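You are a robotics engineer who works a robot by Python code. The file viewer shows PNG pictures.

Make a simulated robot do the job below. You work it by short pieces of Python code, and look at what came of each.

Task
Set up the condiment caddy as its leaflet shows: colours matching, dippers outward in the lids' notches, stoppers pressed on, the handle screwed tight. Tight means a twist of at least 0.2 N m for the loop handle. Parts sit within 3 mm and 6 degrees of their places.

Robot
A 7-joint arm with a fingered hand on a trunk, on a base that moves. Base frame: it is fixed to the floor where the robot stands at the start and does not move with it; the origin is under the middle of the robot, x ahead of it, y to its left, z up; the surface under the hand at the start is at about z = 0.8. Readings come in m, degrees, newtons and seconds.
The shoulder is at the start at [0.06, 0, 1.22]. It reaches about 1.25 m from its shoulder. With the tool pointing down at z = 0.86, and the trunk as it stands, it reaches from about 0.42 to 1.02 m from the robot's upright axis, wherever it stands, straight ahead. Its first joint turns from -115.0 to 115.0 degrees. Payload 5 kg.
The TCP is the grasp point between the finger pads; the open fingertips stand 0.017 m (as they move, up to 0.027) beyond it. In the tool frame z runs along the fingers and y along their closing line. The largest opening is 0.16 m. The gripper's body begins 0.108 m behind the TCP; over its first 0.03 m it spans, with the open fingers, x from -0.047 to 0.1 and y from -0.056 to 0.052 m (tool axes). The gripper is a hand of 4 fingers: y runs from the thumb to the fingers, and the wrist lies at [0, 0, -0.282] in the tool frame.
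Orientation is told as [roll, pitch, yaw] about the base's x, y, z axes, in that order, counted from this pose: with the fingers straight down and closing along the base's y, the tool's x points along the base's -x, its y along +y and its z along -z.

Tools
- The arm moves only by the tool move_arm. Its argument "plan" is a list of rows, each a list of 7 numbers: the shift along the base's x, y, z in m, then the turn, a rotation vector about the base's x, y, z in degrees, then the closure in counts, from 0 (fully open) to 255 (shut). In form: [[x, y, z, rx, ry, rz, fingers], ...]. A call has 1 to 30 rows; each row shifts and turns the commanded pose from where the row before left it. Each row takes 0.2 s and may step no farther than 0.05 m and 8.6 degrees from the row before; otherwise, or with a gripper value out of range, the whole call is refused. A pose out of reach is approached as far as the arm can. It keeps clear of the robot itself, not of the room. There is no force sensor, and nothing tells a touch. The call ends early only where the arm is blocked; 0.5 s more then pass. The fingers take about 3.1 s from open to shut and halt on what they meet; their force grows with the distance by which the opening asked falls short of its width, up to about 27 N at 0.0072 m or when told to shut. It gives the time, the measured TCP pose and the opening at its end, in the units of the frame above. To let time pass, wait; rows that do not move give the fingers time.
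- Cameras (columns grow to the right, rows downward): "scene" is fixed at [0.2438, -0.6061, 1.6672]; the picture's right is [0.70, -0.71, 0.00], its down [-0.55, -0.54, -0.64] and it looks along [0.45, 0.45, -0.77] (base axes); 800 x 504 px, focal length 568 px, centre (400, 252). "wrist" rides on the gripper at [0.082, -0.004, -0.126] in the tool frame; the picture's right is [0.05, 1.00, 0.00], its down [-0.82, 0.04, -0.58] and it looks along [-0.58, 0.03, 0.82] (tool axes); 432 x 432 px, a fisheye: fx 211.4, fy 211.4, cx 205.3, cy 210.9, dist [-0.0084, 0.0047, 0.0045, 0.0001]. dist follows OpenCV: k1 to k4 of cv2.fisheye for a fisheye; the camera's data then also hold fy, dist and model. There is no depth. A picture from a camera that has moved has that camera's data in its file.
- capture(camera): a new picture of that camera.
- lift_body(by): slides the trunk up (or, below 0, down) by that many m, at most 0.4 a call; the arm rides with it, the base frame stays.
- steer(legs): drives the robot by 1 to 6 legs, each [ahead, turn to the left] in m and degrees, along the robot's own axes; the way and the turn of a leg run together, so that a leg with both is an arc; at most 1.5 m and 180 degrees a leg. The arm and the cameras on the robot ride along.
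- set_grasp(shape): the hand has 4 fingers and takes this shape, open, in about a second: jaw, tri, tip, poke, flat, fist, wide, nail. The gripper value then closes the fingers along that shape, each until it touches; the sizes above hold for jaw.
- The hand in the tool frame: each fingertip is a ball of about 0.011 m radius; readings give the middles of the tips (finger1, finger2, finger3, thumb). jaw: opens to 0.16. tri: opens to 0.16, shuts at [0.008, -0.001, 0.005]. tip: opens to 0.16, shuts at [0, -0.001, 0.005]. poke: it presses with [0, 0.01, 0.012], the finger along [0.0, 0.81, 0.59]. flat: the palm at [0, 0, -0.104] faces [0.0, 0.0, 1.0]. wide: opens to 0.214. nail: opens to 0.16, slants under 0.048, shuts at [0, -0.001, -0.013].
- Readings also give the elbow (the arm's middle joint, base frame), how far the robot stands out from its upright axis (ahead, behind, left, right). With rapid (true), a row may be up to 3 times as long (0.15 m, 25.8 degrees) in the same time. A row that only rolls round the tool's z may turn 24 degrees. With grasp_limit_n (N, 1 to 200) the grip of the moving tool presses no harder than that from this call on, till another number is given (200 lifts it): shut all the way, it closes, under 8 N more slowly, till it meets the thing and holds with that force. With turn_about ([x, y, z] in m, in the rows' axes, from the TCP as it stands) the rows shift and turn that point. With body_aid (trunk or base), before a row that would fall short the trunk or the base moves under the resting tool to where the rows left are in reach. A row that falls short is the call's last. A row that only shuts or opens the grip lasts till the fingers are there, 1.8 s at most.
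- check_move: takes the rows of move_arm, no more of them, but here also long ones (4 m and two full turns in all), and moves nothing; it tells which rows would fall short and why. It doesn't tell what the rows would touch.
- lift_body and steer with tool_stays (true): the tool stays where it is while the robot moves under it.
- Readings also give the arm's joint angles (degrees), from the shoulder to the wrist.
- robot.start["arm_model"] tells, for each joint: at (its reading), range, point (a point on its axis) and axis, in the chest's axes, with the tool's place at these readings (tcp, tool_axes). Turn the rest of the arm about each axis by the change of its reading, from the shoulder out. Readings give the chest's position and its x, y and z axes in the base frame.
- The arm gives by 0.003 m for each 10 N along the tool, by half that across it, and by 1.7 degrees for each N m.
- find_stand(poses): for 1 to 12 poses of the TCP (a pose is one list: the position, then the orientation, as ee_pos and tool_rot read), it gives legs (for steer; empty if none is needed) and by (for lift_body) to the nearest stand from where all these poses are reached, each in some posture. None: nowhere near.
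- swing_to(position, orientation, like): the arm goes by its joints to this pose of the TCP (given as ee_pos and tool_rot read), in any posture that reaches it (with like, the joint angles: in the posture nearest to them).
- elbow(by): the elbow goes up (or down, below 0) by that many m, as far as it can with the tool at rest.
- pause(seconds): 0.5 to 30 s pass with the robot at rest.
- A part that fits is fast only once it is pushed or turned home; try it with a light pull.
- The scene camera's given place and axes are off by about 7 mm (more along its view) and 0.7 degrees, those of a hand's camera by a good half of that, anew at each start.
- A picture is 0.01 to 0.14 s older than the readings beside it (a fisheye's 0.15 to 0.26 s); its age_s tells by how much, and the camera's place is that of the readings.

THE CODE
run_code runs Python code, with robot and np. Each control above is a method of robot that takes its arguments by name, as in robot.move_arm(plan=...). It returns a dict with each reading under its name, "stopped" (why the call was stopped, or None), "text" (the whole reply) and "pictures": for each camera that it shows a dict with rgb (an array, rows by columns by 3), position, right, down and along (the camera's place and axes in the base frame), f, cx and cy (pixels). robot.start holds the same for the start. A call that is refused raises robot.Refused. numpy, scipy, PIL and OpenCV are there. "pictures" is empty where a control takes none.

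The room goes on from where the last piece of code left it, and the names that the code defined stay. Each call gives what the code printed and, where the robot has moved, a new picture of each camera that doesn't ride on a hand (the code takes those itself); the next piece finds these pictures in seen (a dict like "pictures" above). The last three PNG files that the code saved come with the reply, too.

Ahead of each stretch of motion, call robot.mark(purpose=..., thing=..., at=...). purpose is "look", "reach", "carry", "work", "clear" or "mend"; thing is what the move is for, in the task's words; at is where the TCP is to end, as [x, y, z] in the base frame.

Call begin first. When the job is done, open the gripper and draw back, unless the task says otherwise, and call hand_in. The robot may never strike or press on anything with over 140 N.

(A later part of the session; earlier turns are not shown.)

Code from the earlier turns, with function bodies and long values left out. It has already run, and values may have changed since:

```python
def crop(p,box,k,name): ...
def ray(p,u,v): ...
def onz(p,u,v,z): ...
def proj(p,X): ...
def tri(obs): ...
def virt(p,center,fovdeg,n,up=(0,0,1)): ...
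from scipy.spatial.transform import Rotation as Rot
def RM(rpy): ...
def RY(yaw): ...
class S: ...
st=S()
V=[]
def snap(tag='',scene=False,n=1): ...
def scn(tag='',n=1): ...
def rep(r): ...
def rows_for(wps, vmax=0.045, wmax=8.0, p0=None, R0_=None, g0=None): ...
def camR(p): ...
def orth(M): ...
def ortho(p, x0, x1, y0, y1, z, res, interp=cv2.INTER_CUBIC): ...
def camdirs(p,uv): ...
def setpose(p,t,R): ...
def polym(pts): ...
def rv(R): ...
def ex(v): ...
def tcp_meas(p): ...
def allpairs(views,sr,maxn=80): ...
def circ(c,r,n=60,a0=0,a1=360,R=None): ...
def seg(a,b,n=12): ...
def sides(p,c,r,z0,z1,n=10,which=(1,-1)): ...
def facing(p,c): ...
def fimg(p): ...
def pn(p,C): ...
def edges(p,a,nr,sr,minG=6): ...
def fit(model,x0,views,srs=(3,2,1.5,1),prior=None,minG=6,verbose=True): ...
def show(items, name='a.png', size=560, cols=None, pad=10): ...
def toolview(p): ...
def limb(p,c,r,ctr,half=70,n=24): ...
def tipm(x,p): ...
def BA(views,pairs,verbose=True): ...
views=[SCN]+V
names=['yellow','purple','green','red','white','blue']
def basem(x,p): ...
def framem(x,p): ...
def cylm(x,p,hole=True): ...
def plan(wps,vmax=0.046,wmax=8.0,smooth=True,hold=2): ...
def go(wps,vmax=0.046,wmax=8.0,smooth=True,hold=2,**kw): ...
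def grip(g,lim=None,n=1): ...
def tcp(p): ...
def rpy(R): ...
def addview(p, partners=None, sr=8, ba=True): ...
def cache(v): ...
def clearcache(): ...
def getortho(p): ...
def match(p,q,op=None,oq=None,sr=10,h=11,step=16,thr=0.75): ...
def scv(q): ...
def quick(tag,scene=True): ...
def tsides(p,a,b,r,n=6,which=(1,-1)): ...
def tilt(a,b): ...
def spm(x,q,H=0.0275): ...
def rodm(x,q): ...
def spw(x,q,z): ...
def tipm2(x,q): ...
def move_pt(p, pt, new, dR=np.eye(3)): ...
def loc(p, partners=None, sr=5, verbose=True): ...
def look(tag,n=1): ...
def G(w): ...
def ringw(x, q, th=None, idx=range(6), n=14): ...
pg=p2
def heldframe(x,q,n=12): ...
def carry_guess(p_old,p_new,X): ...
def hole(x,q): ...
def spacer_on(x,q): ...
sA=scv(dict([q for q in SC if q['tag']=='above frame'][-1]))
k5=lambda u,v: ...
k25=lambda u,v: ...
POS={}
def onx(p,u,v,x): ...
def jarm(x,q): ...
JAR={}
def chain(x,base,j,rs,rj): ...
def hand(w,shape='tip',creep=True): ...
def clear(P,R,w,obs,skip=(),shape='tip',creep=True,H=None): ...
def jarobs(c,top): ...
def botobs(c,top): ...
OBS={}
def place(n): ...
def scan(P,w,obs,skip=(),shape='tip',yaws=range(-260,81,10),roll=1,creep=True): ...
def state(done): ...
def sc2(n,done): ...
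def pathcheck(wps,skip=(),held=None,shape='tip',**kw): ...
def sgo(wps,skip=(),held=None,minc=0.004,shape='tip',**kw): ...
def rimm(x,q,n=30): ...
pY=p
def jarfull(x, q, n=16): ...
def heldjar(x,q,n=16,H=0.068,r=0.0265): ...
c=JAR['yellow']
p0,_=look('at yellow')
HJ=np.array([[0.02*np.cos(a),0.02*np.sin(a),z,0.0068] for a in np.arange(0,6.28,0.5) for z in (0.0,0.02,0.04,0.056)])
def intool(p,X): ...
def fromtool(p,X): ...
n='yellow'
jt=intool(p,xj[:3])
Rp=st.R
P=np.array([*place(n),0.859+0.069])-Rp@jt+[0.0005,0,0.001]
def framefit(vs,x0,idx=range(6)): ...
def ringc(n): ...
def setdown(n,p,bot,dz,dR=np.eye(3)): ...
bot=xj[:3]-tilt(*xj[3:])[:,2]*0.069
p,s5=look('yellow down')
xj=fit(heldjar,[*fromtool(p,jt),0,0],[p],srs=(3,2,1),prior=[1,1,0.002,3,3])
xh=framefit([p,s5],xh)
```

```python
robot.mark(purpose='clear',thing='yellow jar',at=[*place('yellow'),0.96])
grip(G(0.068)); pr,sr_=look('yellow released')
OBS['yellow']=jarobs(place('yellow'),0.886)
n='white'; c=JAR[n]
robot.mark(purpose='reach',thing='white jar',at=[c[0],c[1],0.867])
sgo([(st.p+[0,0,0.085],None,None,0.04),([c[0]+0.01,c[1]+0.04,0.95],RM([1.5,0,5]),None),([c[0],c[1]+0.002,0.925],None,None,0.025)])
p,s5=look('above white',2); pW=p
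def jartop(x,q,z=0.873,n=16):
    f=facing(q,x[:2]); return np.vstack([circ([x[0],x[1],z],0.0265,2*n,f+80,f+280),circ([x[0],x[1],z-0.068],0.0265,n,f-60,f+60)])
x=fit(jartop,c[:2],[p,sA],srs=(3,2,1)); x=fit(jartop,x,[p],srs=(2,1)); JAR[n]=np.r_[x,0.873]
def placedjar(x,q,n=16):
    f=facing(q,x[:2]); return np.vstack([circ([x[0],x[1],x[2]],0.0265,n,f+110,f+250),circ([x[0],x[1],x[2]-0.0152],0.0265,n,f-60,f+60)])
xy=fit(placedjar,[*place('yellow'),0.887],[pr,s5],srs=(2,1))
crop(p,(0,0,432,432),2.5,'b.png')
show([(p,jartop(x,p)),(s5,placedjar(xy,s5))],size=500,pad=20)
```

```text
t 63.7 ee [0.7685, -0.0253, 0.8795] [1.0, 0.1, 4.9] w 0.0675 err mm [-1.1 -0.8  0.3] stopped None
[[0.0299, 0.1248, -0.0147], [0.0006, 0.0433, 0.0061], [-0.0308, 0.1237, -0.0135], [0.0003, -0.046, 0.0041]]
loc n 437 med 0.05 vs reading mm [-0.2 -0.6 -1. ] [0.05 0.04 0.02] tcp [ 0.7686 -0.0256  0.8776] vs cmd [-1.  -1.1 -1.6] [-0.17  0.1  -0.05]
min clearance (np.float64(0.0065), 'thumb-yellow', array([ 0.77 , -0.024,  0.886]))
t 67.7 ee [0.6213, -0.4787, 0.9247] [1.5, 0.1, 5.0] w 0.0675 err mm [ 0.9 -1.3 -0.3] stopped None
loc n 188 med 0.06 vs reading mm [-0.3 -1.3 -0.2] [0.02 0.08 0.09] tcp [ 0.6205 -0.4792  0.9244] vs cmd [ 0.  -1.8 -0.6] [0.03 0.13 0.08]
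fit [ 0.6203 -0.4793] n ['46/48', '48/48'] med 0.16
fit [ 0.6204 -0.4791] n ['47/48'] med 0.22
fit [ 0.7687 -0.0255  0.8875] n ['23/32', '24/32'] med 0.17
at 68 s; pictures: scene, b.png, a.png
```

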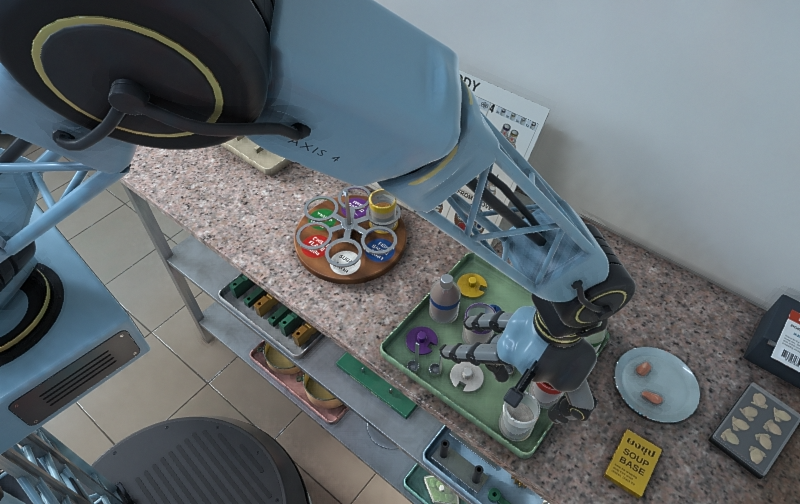

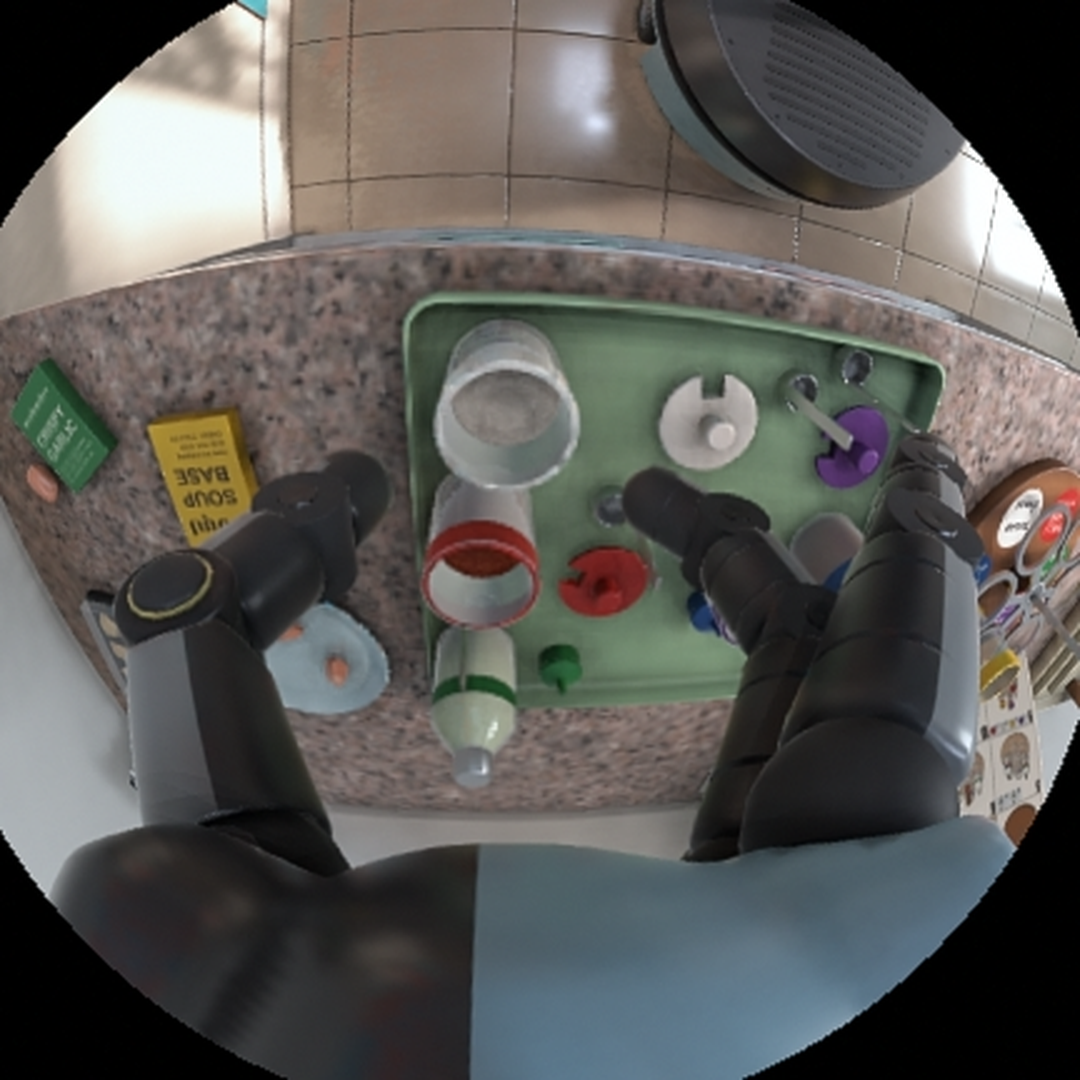

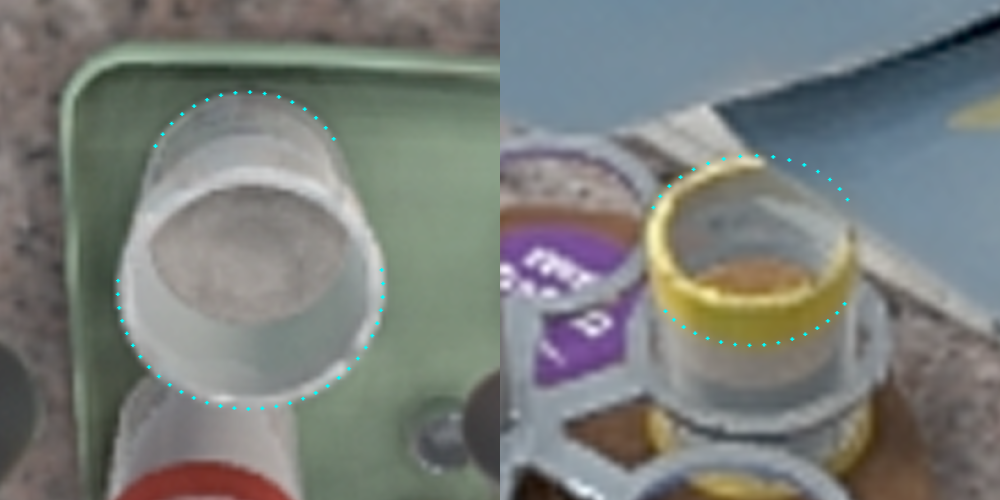

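```python
print(st.last['elbow'])
def pickjar(n,p,dy=0.0):
    global jt,pg
    c=JAR[n]; t,R=tcp(p); P=st.p+np.array([c[0],c[1],0.8658])-t+[0.0004,dy,0]
    sgo([(P+[0,0,0.012],None,None,0.03),(P,None,None,0.008)],skip=(n,),hold=0)
    grip(255,12); assert 0.043<st.last['grip_width']<0.053
    pg,_=look(n+' gripped')
    xj=fit(lambda x,q:heldjar([x[0],x[1],0.873,x[2],x[3]],q),[c[0],c[1],0,0],[pg],srs=(3,2,1),prior=[1,1,2,2]); jt=intool(pg,[*xj[:2],0.873]); print('in tool',jt)
    del OBS[n]
def hoverfit(n):
    global xh
    p,s5=look(n+' over ring',2)
    xj=fit(heldjar,[*fromtool(p,jt),0,0],[p,s5],srs=(3,2,1),prior=[1,1,0.002,3,3]); print('by hand',fromtool(p,jt))
    xh=framefit([p,s5],xh); bot=xj[:3]-tilt(*xj[3:])[:,2]*0.069
    show([(p,np.vstack([heldjar(xj,p),heldframe(xh,p,5)])),(s5,np.vstack([heldjar(xj,s5),heldframe(xh,s5,5)]))],size=700)
    print('bottom',bot,'ring',ringc(n),'label',place(n)); return p,xj,bot
pickjar('white',p,-0.0005)
robot.mark(purpose='carry',thing='white jar',at=[*place(n),0.88])
Rp=st.R; P=np.array([*place(n),0.859+0.069])-Rp@jt+[0.0005,0.0005,0.001]
sgo([(st.p+[0,0,0.02],None,None,0.012),(st.p+[0.002,0.008,0.10],None,None,0.03),([P[0]-0.005,-0.18,0.965],None,None,0.04),(P+[0,-0.02,0.012],None,None,0.035),(P,None,None,0.012)],held=HJ)
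p,xj,bot=hoverfit(n)
```

```text
[0.3445, -0.3291, 1.5436]
min clearance (np.float64(0.0188), 'spare-dipB', array([ 0.621, -0.478,  0.866]))
t 69.4 ee [0.6217, -0.4789, 0.8665] [1.5, 0.1, 5.0] w 0.0675 err mm [ 1.  -1.1  0.1] stopped None
t 71.1 ee [0.6214, -0.4789, 0.8664] [1.5, 0.1, 5.0] w 0.048 err mm [ 0.7 -1.1  0. ] stopped None
[[0.0297, 0.1099, -0.0035], [-0.0008, 0.0341, 0.0065], [-0.0302, 0.1115, -0.0035], [0.0006, -0.0357, 0.0034]]
loc n 83 med 0.04 vs reading mm [-0.7 -1.3 -0.8] [0.06 0.04 0.  ] tcp [ 0.6203 -0.48    0.8654] vs cmd [-0.5 -2.2 -1. ] [-0.02  0.08  0.05]
fit [ 0.6205 -0.4804 -0.0081 -0.0199] n ['45/48'] med 0.11
in tool [-0.0001 -0.0002 -0.0076]
min clearance (np.float64(0.0091), 'held-frame', array([ 0.644, -0.046,  0.921]))
t 75.8 ee [0.6447, -0.0479, 0.9209] [1.4, 0.0, 5.0] w 0.048 err mm [ 0.3 -1.4 -0.5] stopped None
loc n 878 med 0.02 vs reading mm [-0.8  0.6  0.4] [0.02 0.02 0.01] tcp [ 0.6438 -0.0472  0.9205] vs cmd [-0.6 -0.7 -0.9] [-0.09  0.06  0.07]
fit [ 0.644  -0.0474  0.9282 -0.2949 -0.4625] n ['39/48', '30/40'] med 0.2
by hand [ 0.644  -0.0475  0.9281]
fit [  0.7     -0.0006   0.8489 -20.5765  -0.0566   0.2562] n ['157/240', '171/240'] med 0.26
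bottom [ 0.6445 -0.0477  0.8592] ring [ 0.6436 -0.047 ] label [ 0.6441 -0.0474]
at 76 s; pictures: scene, a.png
```

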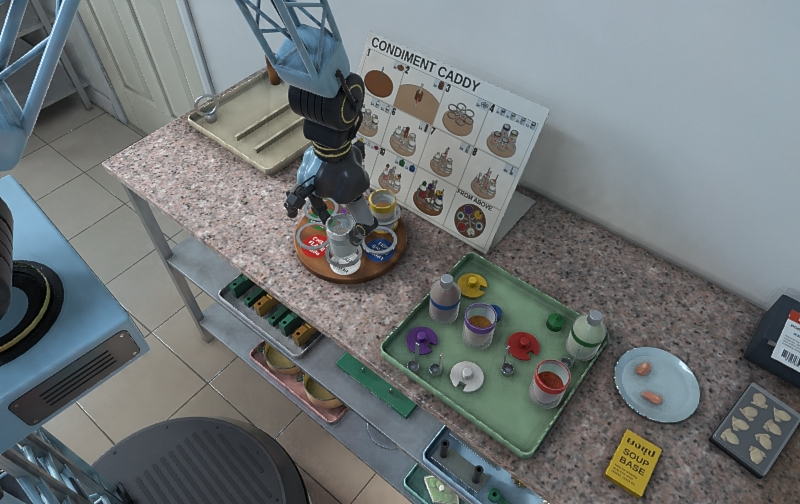

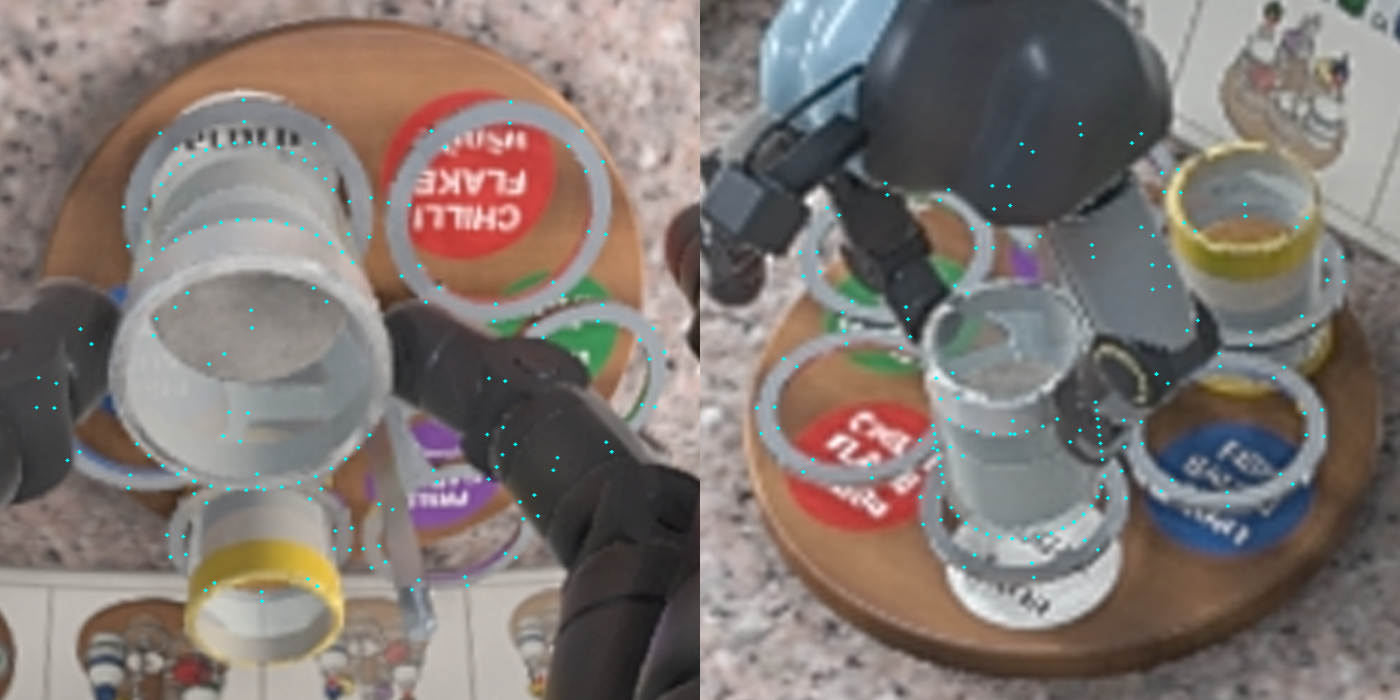

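```python
def finish_jar(n,p,bot,dR=np.eye(3)):
    global pr
    setdown(n,p,bot,(tcp(pg)[0][2]+0.0138)-tcp(p)[0][2],dR)
    q=loc(snap(n+' down')); e=tcp(q)[0]-q['cp']; assert e[2]<0.002
    robot.mark(purpose='clear',thing=n+' jar',at=[*place(n),0.96])
    grip(G(0.068)); pr,sr_=look(n+' released')
    OBS[n]=jarobs(place(n),0.887)
finish_jar('white',p,(bot+fromtool(p,jt)-[0,0,0.069])/2)
prW=pr; n='red'; c=JAR[n]
robot.mark(purpose='reach',thing='red jar',at=[c[0],c[1],0.867])
sgo([(st.p+[0,0,0.085],None,None,0.04),([c[0]-0.01,c[1]+0.04,0.955],RM([1.5,0,-40]),None),([c[0],c[1]+0.002,0.925],None,None,0.025)])
p,s5=look('above red',2); pR=p
x=fit(jartop,c[:2],[p],srs=(3,2,1)); JAR[n]=np.r_[x,0.873]
xw_=fit(lambda x,q:placedjar([*x,0.8872],q)[:16],place('white'),[prW],srs=(2,1))
crop(p,(0,0,432,432),2.5,'b.png')
show([(p,jartop(x,p)),(s5,placedjar([*xw_,0.8872],s5))],size=500,pad=20)
```

```text
t 78.1 ee [0.6439, -0.0463, 0.881] [1.5, 0.0, 4.9] w 0.048 err mm [-0.  -0.3  0.9] stopped None
loc n 742 med 0.03 vs reading mm [-0.6 -0.9 -1.1] [0.03 0.03 0.05] tcp [ 0.6432 -0.0472  0.8793] vs cmd [-0.8 -1.2 -0.8] [-0.04  0.07  0.09]
t 79.8 ee [0.6441, -0.0462, 0.8809] [1.5, 0.0, 4.9] w 0.0679 err mm [ 0.2 -0.2  0.8] stopped None
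[[0.0303, 0.1211, -0.0114], [0.0001, 0.0437, 0.006], [-0.0307, 0.1247, -0.0148], [-0.0002, -0.0467, 0.0041]]
loc n 742 med 0.03 vs reading mm [-0.5 -0.9 -1.1] [0.04 0.   0.04] tcp [ 0.6434 -0.0471  0.8793] vs cmd [-0.6 -1.1 -0.8] [-0.03  0.04  0.08]
min clearance (np.float64(0.0063), 'thumb-white', array([ 0.644, -0.046,  0.887]))
t 83.6 ee [0.6967, -0.4778, 0.9248] [1.2, -0.1, -40.2] w 0.068 err mm [-1.1  0.9 -0.2] stopped None
loc n 109 med 0.04 vs reading mm [ 0.3 -2.3 -0.1] [ 0.06  0.05 -0.04] tcp [ 0.6979 -0.4806  0.9249] vs cmd [ 0.1 -1.9 -0.1] [-0.21  0.17 -0.17]
fit [ 0.6982 -0.4812] n ['44/48'] med 0.2
fit [ 0.6434 -0.0479] n ['16/16'] med 0.19
at 84 s; pictures: scene, b.png, a.png
```

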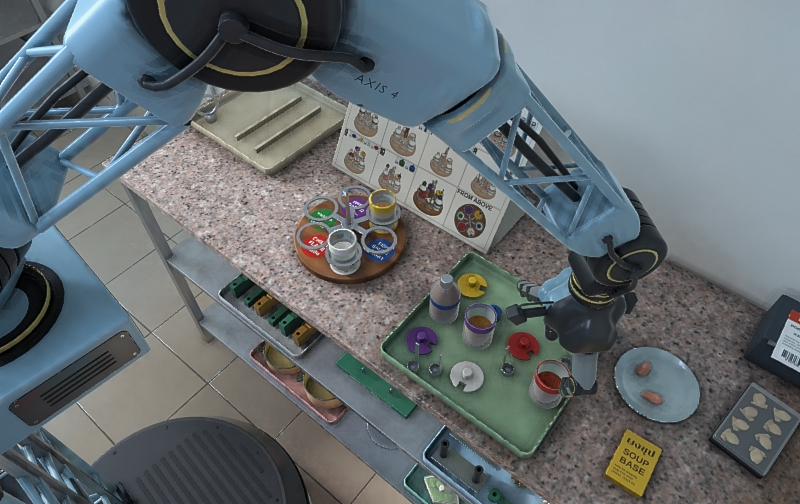

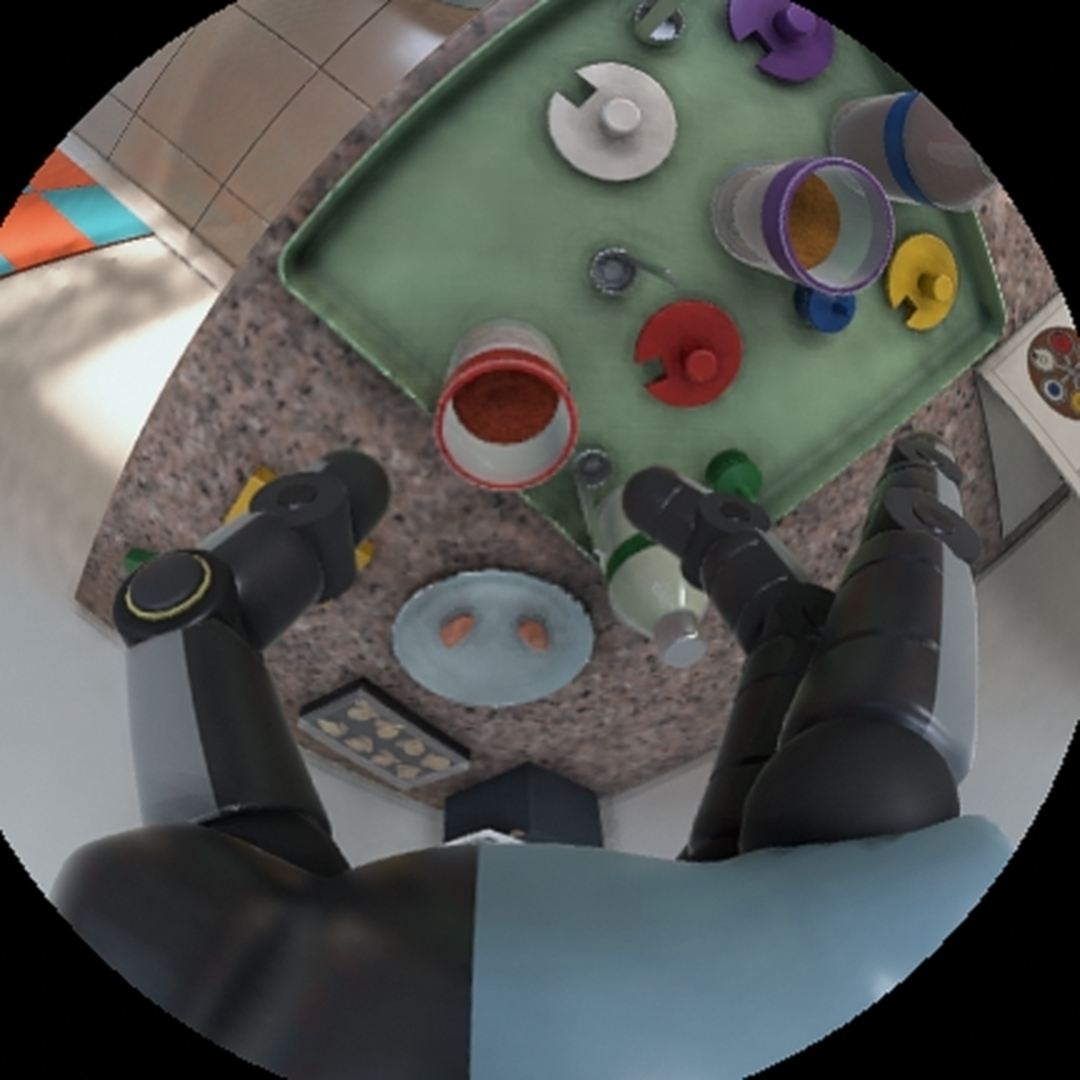

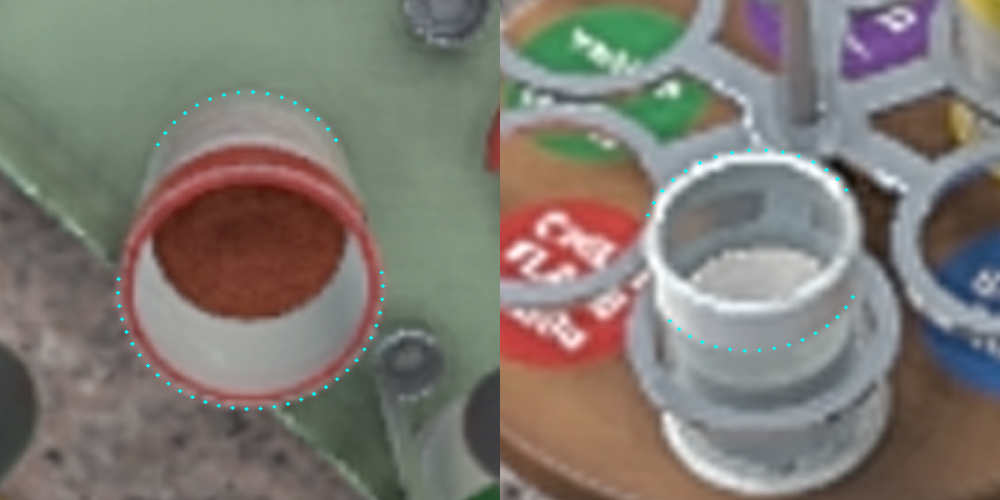

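```python
pickjar('red',p,0.0)
robot.mark(purpose='carry',thing='red jar',at=[*place(n),0.88])
Rp=Rot.from_euler('z',-10,degrees=True).as_matrix()@st.R; P=np.array([*place(n),0.859+0.069])-Rp@jt+[0.0005,0.0005,0.001]
sgo([(st.p+[0,0,0.02],None,None,0.012),(st.p+[-0.005,0.01,0.115],None,None,0.035),([P[0]-0.002,P[1]-0.01,0.978],Rp,None,0.04),(P+[0,0,0.02],None,None,0.025),(P,None,None,0.012)],held=HJ)
p,xj,bot=hoverfit(n)
```

```text
min clearance (np.float64(0.02), 'spare-greenbot', array([ 0.699, -0.479,  0.866]))
t 85.0 ee [0.6979, -0.4788, 0.8657] [1.2, -0.1, -40.2] w 0.068 err mm [-0.6  0.5 -0.2] stopped None
t 86.7 ee [0.698, -0.4792, 0.8653] [1.2, -0.1, -40.2] w 0.0477 err mm [-0.5  0.1 -0.6] stopped None
[[0.0301, 0.1121, -0.0037], [0.0008, 0.0338, 0.0054], [-0.0302, 0.1138, -0.006], [0.0006, -0.036, 0.004]]
loc n 29 med 0.04 vs reading mm [-0.1 -1.5 -0.5] [-0.04  0.02  0.03] tcp [ 0.6988 -0.481   0.8641] vs cmd [ 0.3 -1.7 -1.9] [-0.32  0.12 -0.13]
fit [ 0.6978 -0.4811 -0.2026 -0.0294] n ['48/48'] med 0.11
in tool [ 0.0006 -0.0006 -0.009 ]
min clearance (np.float64(0.0078), 'held-frame', array([0.633, 0.025, 0.92 ]))
t 92.1 ee [0.6327, 0.0251, 0.9197] [1.4, 0.3, -50.2] w 0.0477 err mm [-0.4 -0.2 -0.4] stopped None
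loc n 818 med 0.08 vs reading mm [ 0.5  0.1 -0.8] [-0.07 -0.07  0.11] tcp [0.6339 0.025  0.9186] vs cmd [ 0.7 -0.3 -1.4] [ 0.06  0.26 -0.01]
fit [0.6337 0.0245 0.9252 0.3311 0.4871] n ['48/48', '33/40'] med 0.23
by hand [0.6329 0.025  0.9276]
fit [  0.7002  -0.0002   0.8484 -20.5834  -0.0099   0.1017] n ['142/240', '202/240'] med 0.24
bottom [0.6331 0.0249 0.8562] ring [0.6318 0.0254] label [0.6316 0.0248]
at 92 s; pictures: scene, a.png
```

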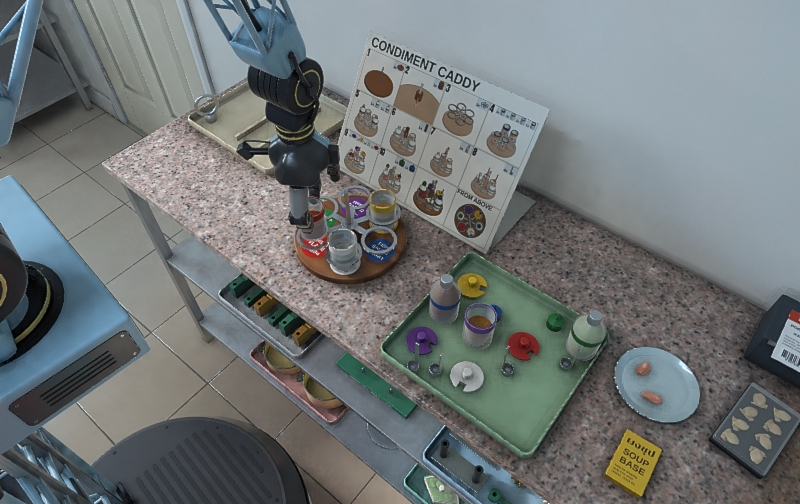

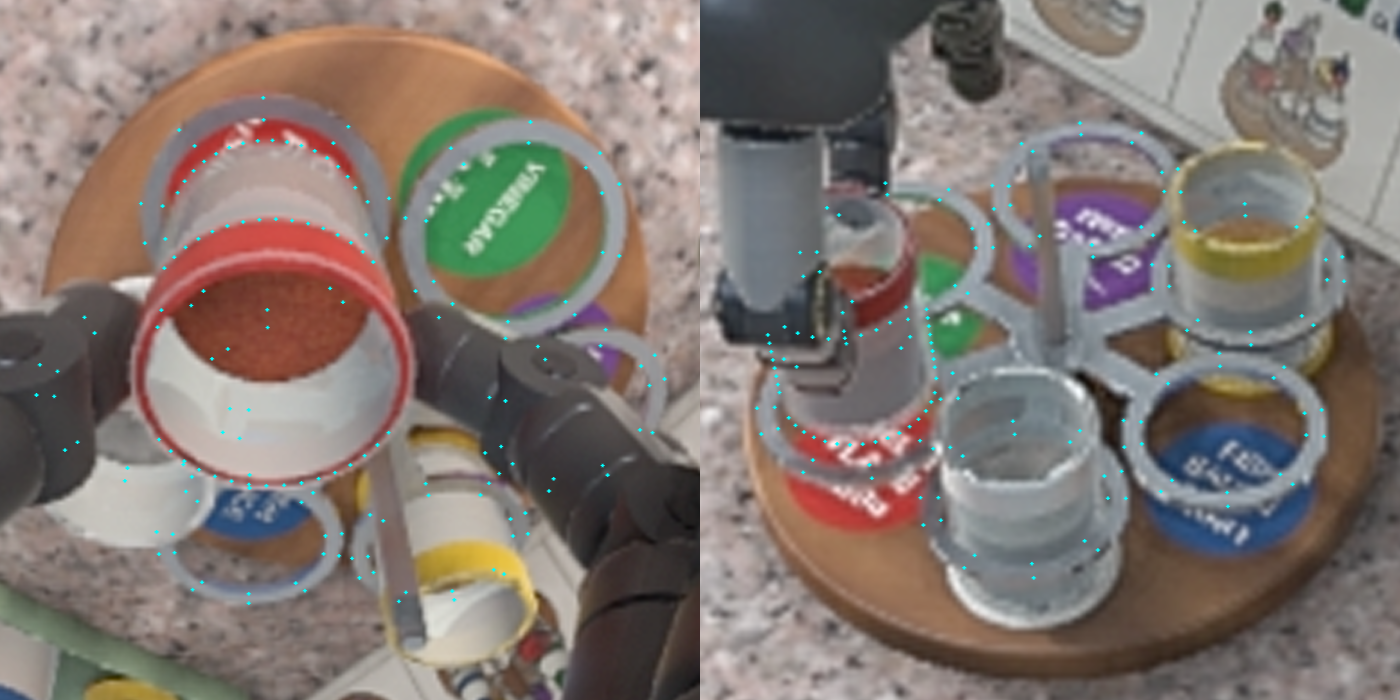

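```python
finish_jar('red',p,np.array([0.6330,0.0249,0.858]))
prR=pr; n='purple'
c=fit(lambda x,q:jartop(x,q)[:32],JAR[n][:2],[sA,pY,pR,V[1]],srs=(3,2,1)); JAR[n]=np.r_[c,0.873]; OBS[n]=jarobs(c,0.873)
robot.mark(purpose='reach',thing='purple jar',at=[c[0],c[1],0.867])
sgo([(st.p+[0,0,0.088],None,None,0.04),([c[0]-0.005,c[1]+0.015,0.965],RM([1.5,0,-50]),None),([c[0],c[1]+0.002,0.925],None,None,0.02)])
p,s5=look('above purple',2); pP=p
x=fit(jartop,c[:2],[p],srs=(3,2,1)); JAR[n]=np.r_[x,0.873]
xr_=fit(lambda x,q:placedjar([*x,0.8872],q),place('red'),[prR,s5],srs=(2,1))
crop(p,(0,0,432,432),2.5,'b.png')
show([(p,jartop(x,p)),(s5,placedjar([*xr_,0.8872],s5))],size=500,pad=20)
```

```text
t 94.4 ee [0.6321, 0.0262, 0.8801] [1.4, -0.2, -50.1] w 0.0477 err mm [0.2 0.6 0.8] stopped None
loc n 632 med 0.08 vs reading mm [-0.7 -0.5 -0.2] [-0.02 -0.01  0.01] tcp [0.6323 0.0251 0.8792] vs cmd [ 0.4 -0.5 -0. ] [-0.27 -0.03 -0.04]
t 96.1 ee [0.6325, 0.0262, 0.8814] [1.5, -0.2, -50.1] w 0.0677 err mm [0.6 0.6 2.1] stopped None
[[0.0302, 0.1217, -0.0125], [0.0005, 0.0435, 0.0059], [-0.0298, 0.1236, -0.0142], [-0.0004, -0.0456, 0.0036]]
loc n 659 med 0.09 vs reading mm [-0.7 -0.4 -1.5] [-0.05 -0.01  0.01] tcp [0.6326 0.0253 0.8789] vs cmd [ 0.7 -0.3 -0.4] [-0.27 -0.08 -0.05]
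fit [ 0.7031 -0.3316] n ['32/32', '30/32', '32/32', '32/32'] med 0.26
min clearance (np.float64(0.0069), 'thumb-red', array([0.632, 0.026, 0.883]))
t 99.9 ee [0.7024, -0.3293, 0.9247] [1.5, -0.2, -50.1] w 0.0677 err mm [-0.7  0.3 -0.3] stopped None
loc n 458 med 0.06 vs reading mm [ 0.3 -2.  -0.4] [-0.05  0.11  0.01] tcp [ 0.7037 -0.3317  0.9243] vs cmd [ 0.6 -2.1 -0.7] [-0.24  0.05 -0.05]
fit [ 0.7027 -0.3318] n ['47/48'] med 0.21
fit [0.632  0.0252] n ['28/32', '27/32'] med 0.16
at 100 s; pictures: scene, b.png, a.png
```

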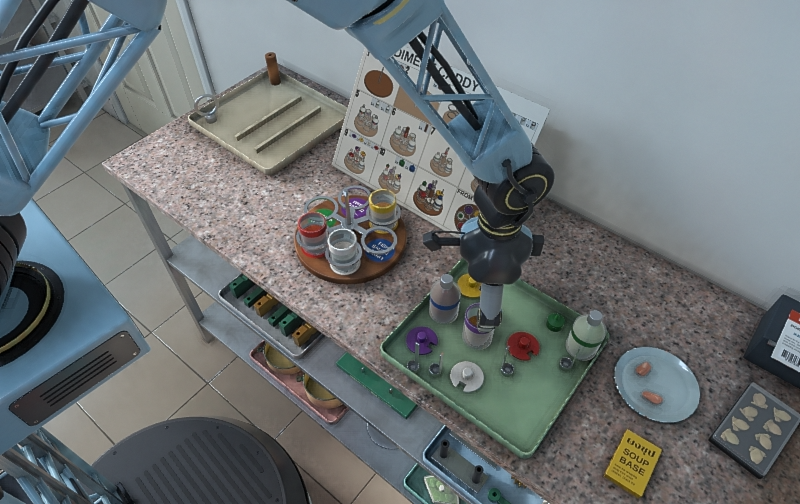

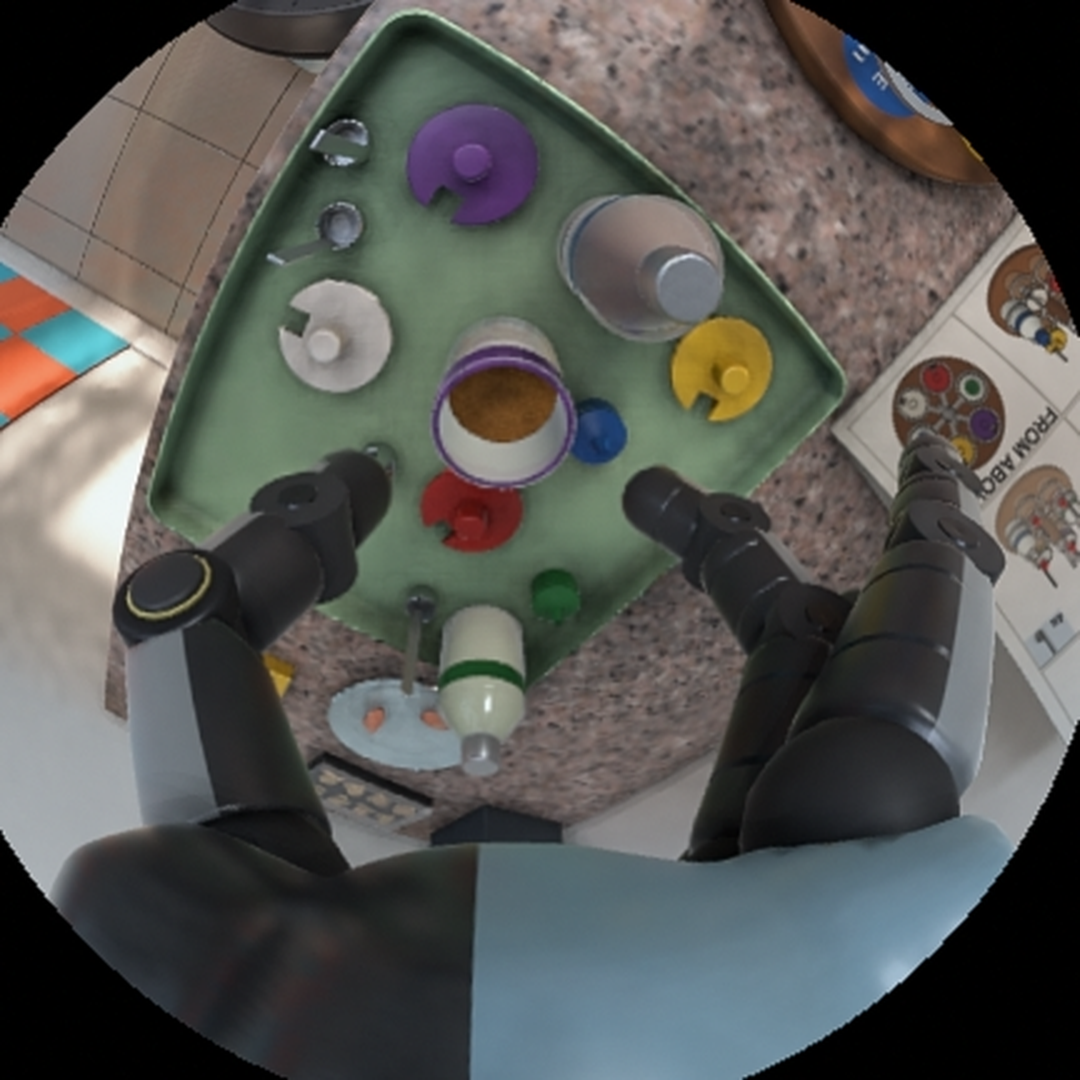

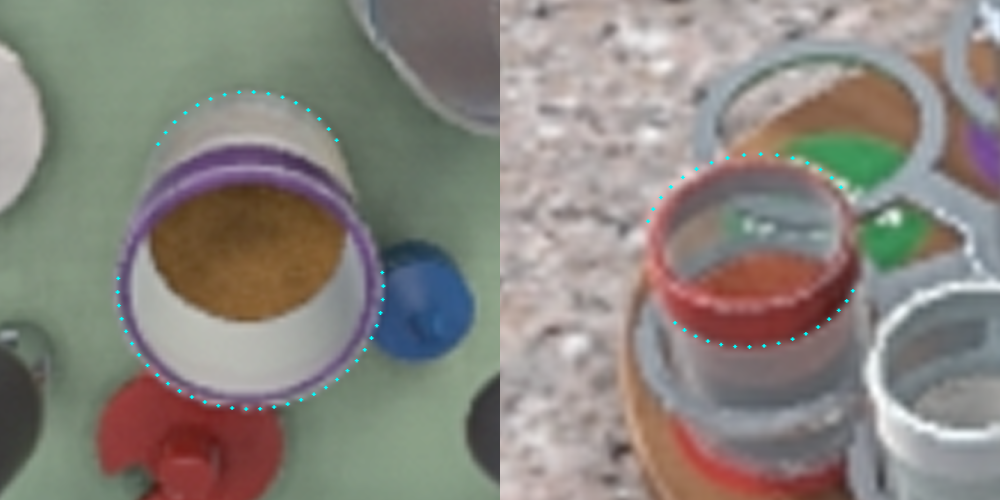

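```python
pickjar('purple',p,0.0)
robot.mark(purpose='carry',thing='purple jar',at=[*place(n),0.88])
def RZ(a): return Rot.from_euler('z',a,degrees=True).as_matrix()
Rp=RZ(105)@st.R; P=np.array([*place(n),0.859+0.069])-Rp@jt+[0.0005,0.0005,0.001]
sgo([(st.p+[0,0,0.02],None,None,0.012),(st.p+[0.002,0.0,0.115],None,None,0.035),([0.765,-0.06,0.982],RZ(88)@st.R,None,0.04),([P[0]+0.001,P[1]-0.002,0.972],Rp,None,0.035),(P+[0,0,0.02],None,None,0.02),(P,None,None,0.012)],held=HJ)
p,xj,bot=hoverfit(n); print(st.last['joint angles'])
```

```text
min clearance (np.float64(0.0156), 'spare-bluebot', array([ 0.702, -0.33 ,  0.866]))
t 101.3 ee [0.7027, -0.3307, 0.8658] [1.5, -0.2, -50.1] w 0.0677 err mm [ 0.2 -1.  -0.7] stopped None
t 103.0 ee [0.7025, -0.3306, 0.8656] [1.5, -0.2, -50.1] w 0.0473 err mm [ 0.  -0.9 -0.9] stopped None
[[0.0298, 0.1126, -0.0057], [0.0006, 0.0331, 0.0063], [-0.0301, 0.1122, -0.0045], [-0.0001, -0.0368, 0.0034]]
loc n 239 med 0.06 vs reading mm [-0.6 -0.6 -0.2] [-0.07  0.04  0.  ] tcp [ 0.7027 -0.3307  0.8653] vs cmd [ 0.2 -1.  -1.2] [-0.24  0.01 -0.06]
fit [ 0.7021 -0.3317 -0.1927 -0.221 ] n ['46/48'] med 0.13
in tool [-0.0004 -0.0009 -0.0078]
min clearance (np.float64(0.009), 'held-frame', array([0.756, 0.047, 0.921]))
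t 108.8 ee [0.7553, 0.0463, 0.9204] [1.6, -0.4, 54.7] w 0.0473 err mm [-0.6 -0.8 -0.9] stopped None
loc n 411 med 0.08 vs reading mm [-0.8 -0.8  0.2] [ 0.05  0.03 -0.03] tcp [0.755  0.046  0.9201] vs cmd [-0.9 -1.2 -1.1] [ 0.41 -0.1  -0.28]
fit [ 0.7565  0.0465  0.9253 -0.0606 -0.129 ] n ['47/48', '36/40'] med 0.2
by hand [0.7561 0.0456 0.9279]
fit [  0.7001  -0.0003   0.8487 -20.601    0.0968   0.1109] n ['196/240', '192/240'] med 0.21
bottom [0.7566 0.0464 0.8563] ring [0.7565 0.046 ] label [0.7565 0.0464]
[21.1, 43.0, 31.9, 112.8, -35.8, 35.4, -110.7]
at 109 s; pictures: scene, a.png
```

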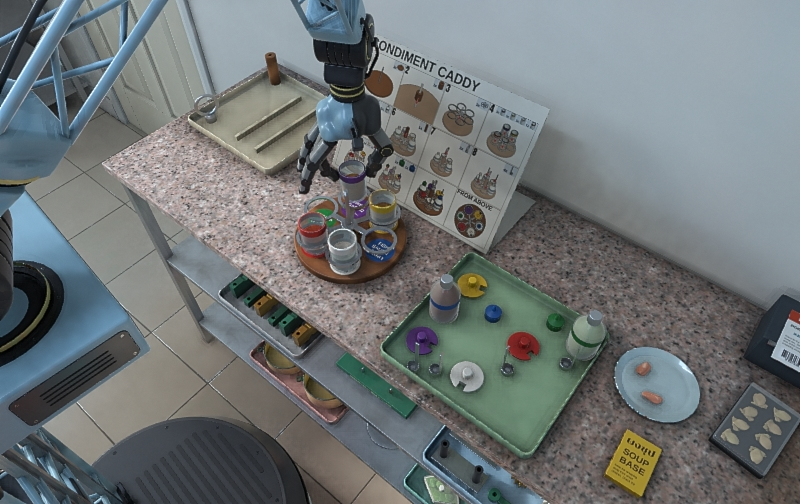

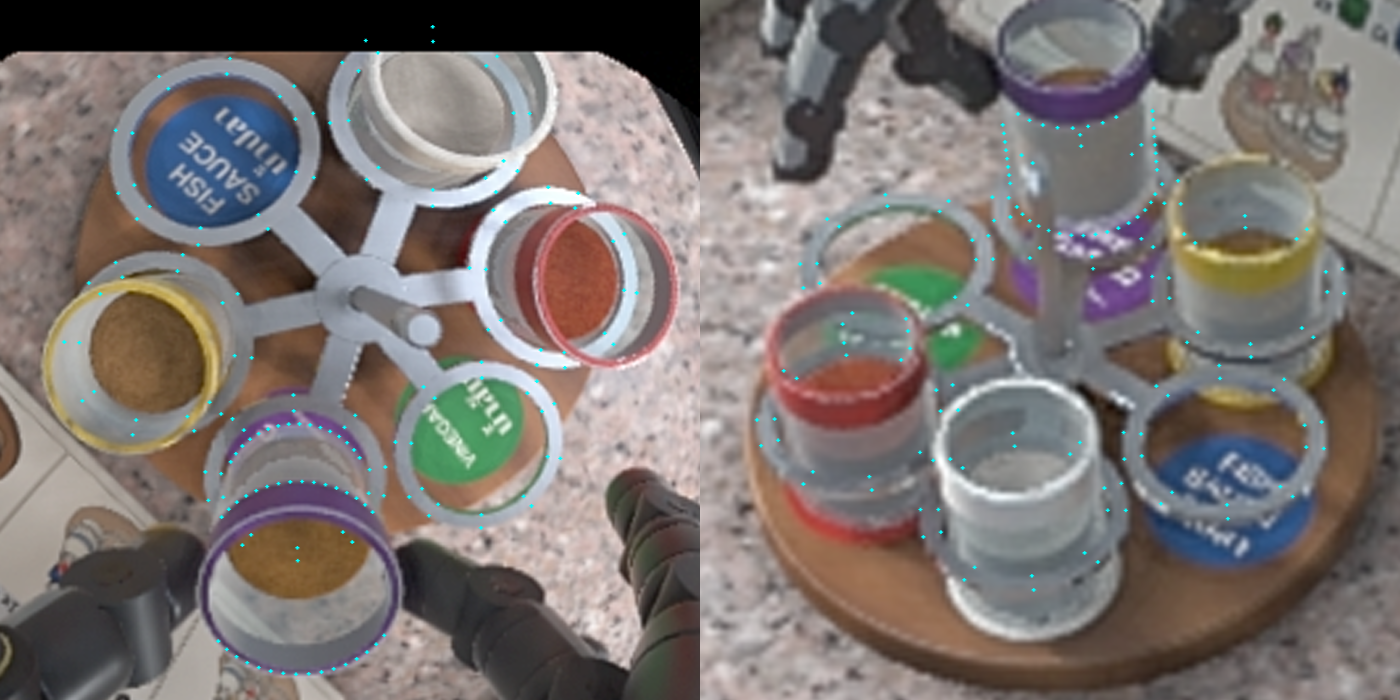

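```python
finish_jar('purple',p,np.array([0.7564,0.0461,0.858]))
prP=pr; n='bluebot'; c=POS[n]
robot.mark(purpose='reach',thing='blue bottle',at=[c[0],c[1],0.902])
sgo([(st.p+[0,0,0.092],None,None,0.04),([c[0]+0.005,c[1]+0.02,0.968],RM([2,0,55]),G(0.04)),([c[0],c[1]+0.002,0.942],None,None,0.015)])
p,s5=look('above blue bottle',2); pB=p
xp_=fit(lambda x,q:placedjar([*x,0.8872],q),place('purple'),[prP,s5],srs=(2,1))
def botm(x,q,n=14):
    # cx,cy,ztop,r neck,neck h,r body,z band top
    c=np.array(x[:3]); f=facing(q,c)
    return np.vstack([circ(c,x[3],2*n),circ(c-[0,0,x[4]],x[3],n,f-60,f+60),circ([c[0],c[1],x[6]],x[5],n,f-60,f+60),circ([c[0],c[1],x[7]],x[5],n,f-60,f+60),circ([c[0],c[1],0.8045],x[5],n,f-50,f+50)])
show([(q,botm([*c,0.0105,0.014,0.0265,0.858,0.848],q)) for q in (p,sA,pY,V[0])],size=560,pad=10)
```

```text
t 111.2 ee [0.7573, 0.0456, 0.8795] [1.2, 0.0, 54.7] w 0.0473 err mm [ 1.3 -1.6 -0.7] stopped None
loc n 271 med 0.08 vs reading mm [-1.3  0.3 -0.1] [ 0.23 -0.01 -0.04] tcp [0.7557 0.0459 0.8791] vs cmd [-0.4 -1.2 -1.1] [ 0.06 -0.19 -0.32]
t 112.9 ee [0.7566, 0.0465, 0.8784] [1.3, -0.1, 54.7] w 0.0676 err mm [ 0.6 -0.7 -1.8] stopped None
[[0.0303, 0.1234, -0.0139], [-0.0002, 0.0441, 0.0055], [-0.0291, 0.1249, -0.0141], [0.001, -0.0479, 0.0038]]
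loc n 304 med 0.07 vs reading mm [-0.8  0.2 -0. ] [-0.07  0.01 -0.03] tcp [0.7557 0.0458 0.8779] vs cmd [-0.4 -1.3 -2.3] [-0.1  -0.2  -0.31]
min clearance (np.float64(0.0068), 'thumb-purple', array([0.756, 0.047, 0.884]))
t 116.8 ee [0.6994, -0.2511, 0.9406] [2.1, 0.1, 54.7] w 0.0389 err mm [-0.3  0.9 -1.4] stopped None
loc n 664 med 0.06 vs reading mm [-1.6 -1.2  0.2] [ 0.02  0.   -0.01] tcp [ 0.6974 -0.2529  0.9406] vs cmd [-2.3 -0.9 -1.4] [-0.04  0.06 -0.29]
fit [0.7566 0.0459] n ['26/32', '31/32'] med 0.24
at 117 s; pictures: scene, a.png
```

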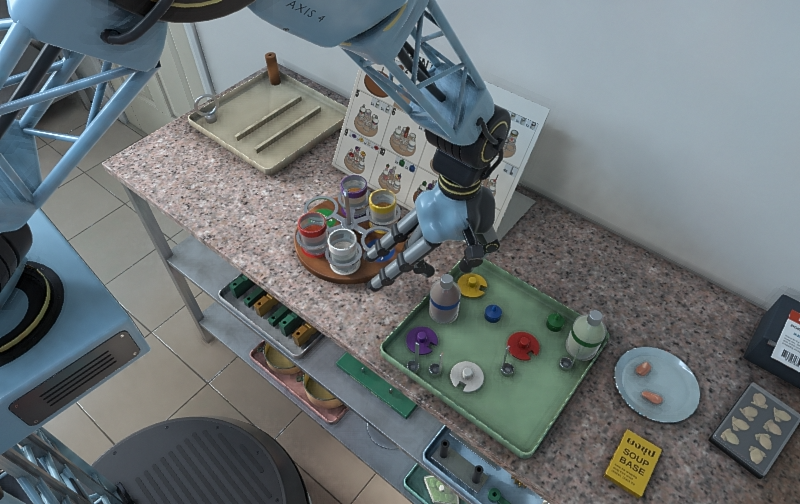

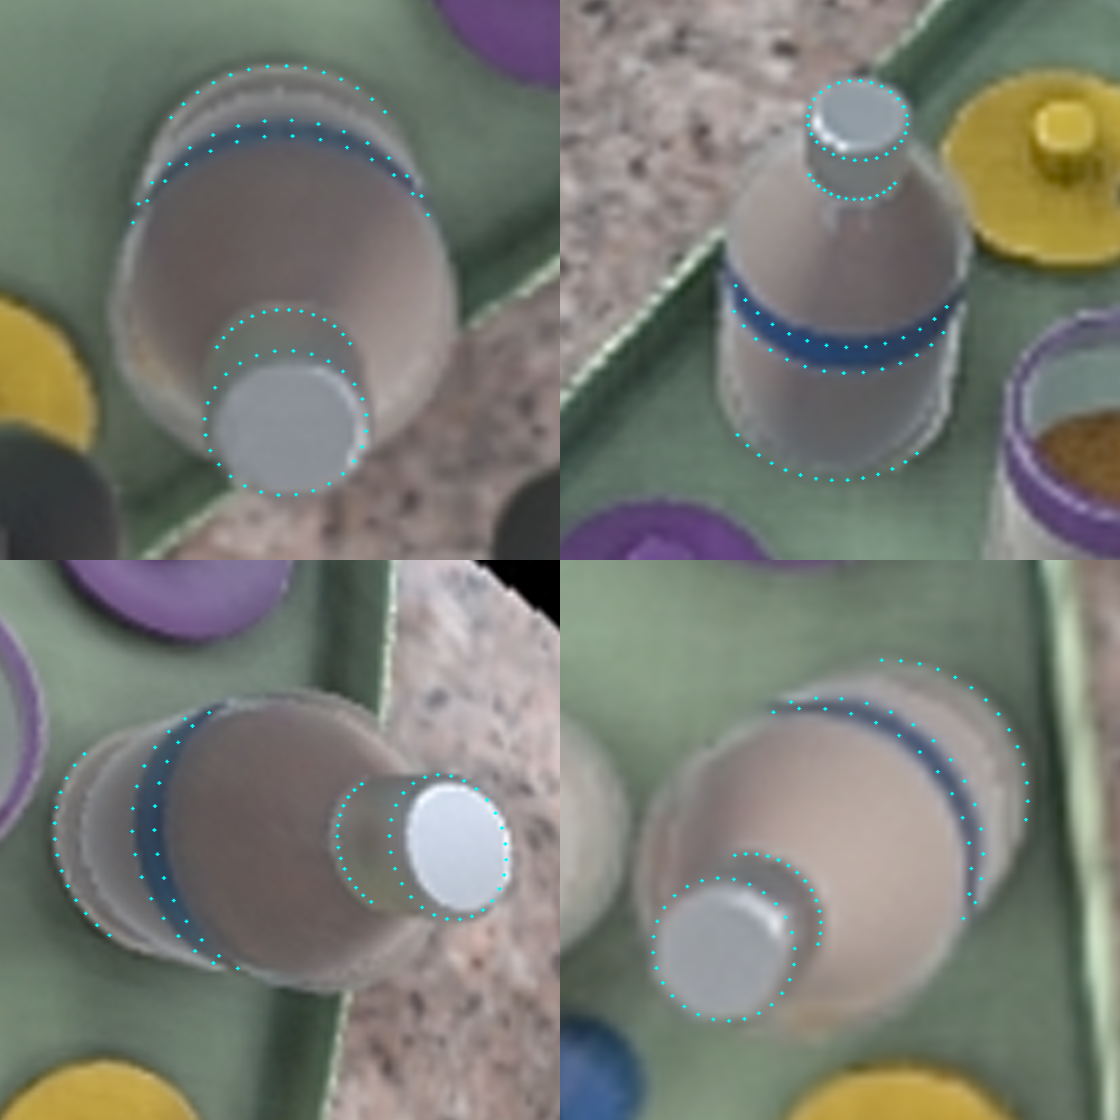

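```python
for q in (pY,pW,pR,pP,pB): views.append(q)
xB=fit(botm,[*c[:2],0.9058,0.0098,0.017,0.0265,0.862,0.850],[p,sA,pY,V[0],pP],srs=(2,1.5,1))
c2=POS['greenbot']; xG=fit(botm,[*c2[:2],*xB[2:]],[sA,pY,pR,pP,pW],srs=(3,2,1.5,1))
show([(q,botm(xB,q)) for q in (p,sA,pY)]+[(q,botm(xG,q)) for q in (sA,pY,pP)],size=480,pad=10)
```

```text
fit [ 0.6997 -0.2542  0.9069  0.0095  0.0207  0.0266  0.8622  0.8497] n ['77/84', '81/84', '82/84', '83/84', '75/84'] med 0.2
fit [ 0.8132 -0.4738  0.9068  0.0096  0.0172  0.0262  0.8617  0.8498] n ['81/84', '80/84', '64/84', '83/84', '78/84'] med 0.2
at 117 s; pictures: a.png
```

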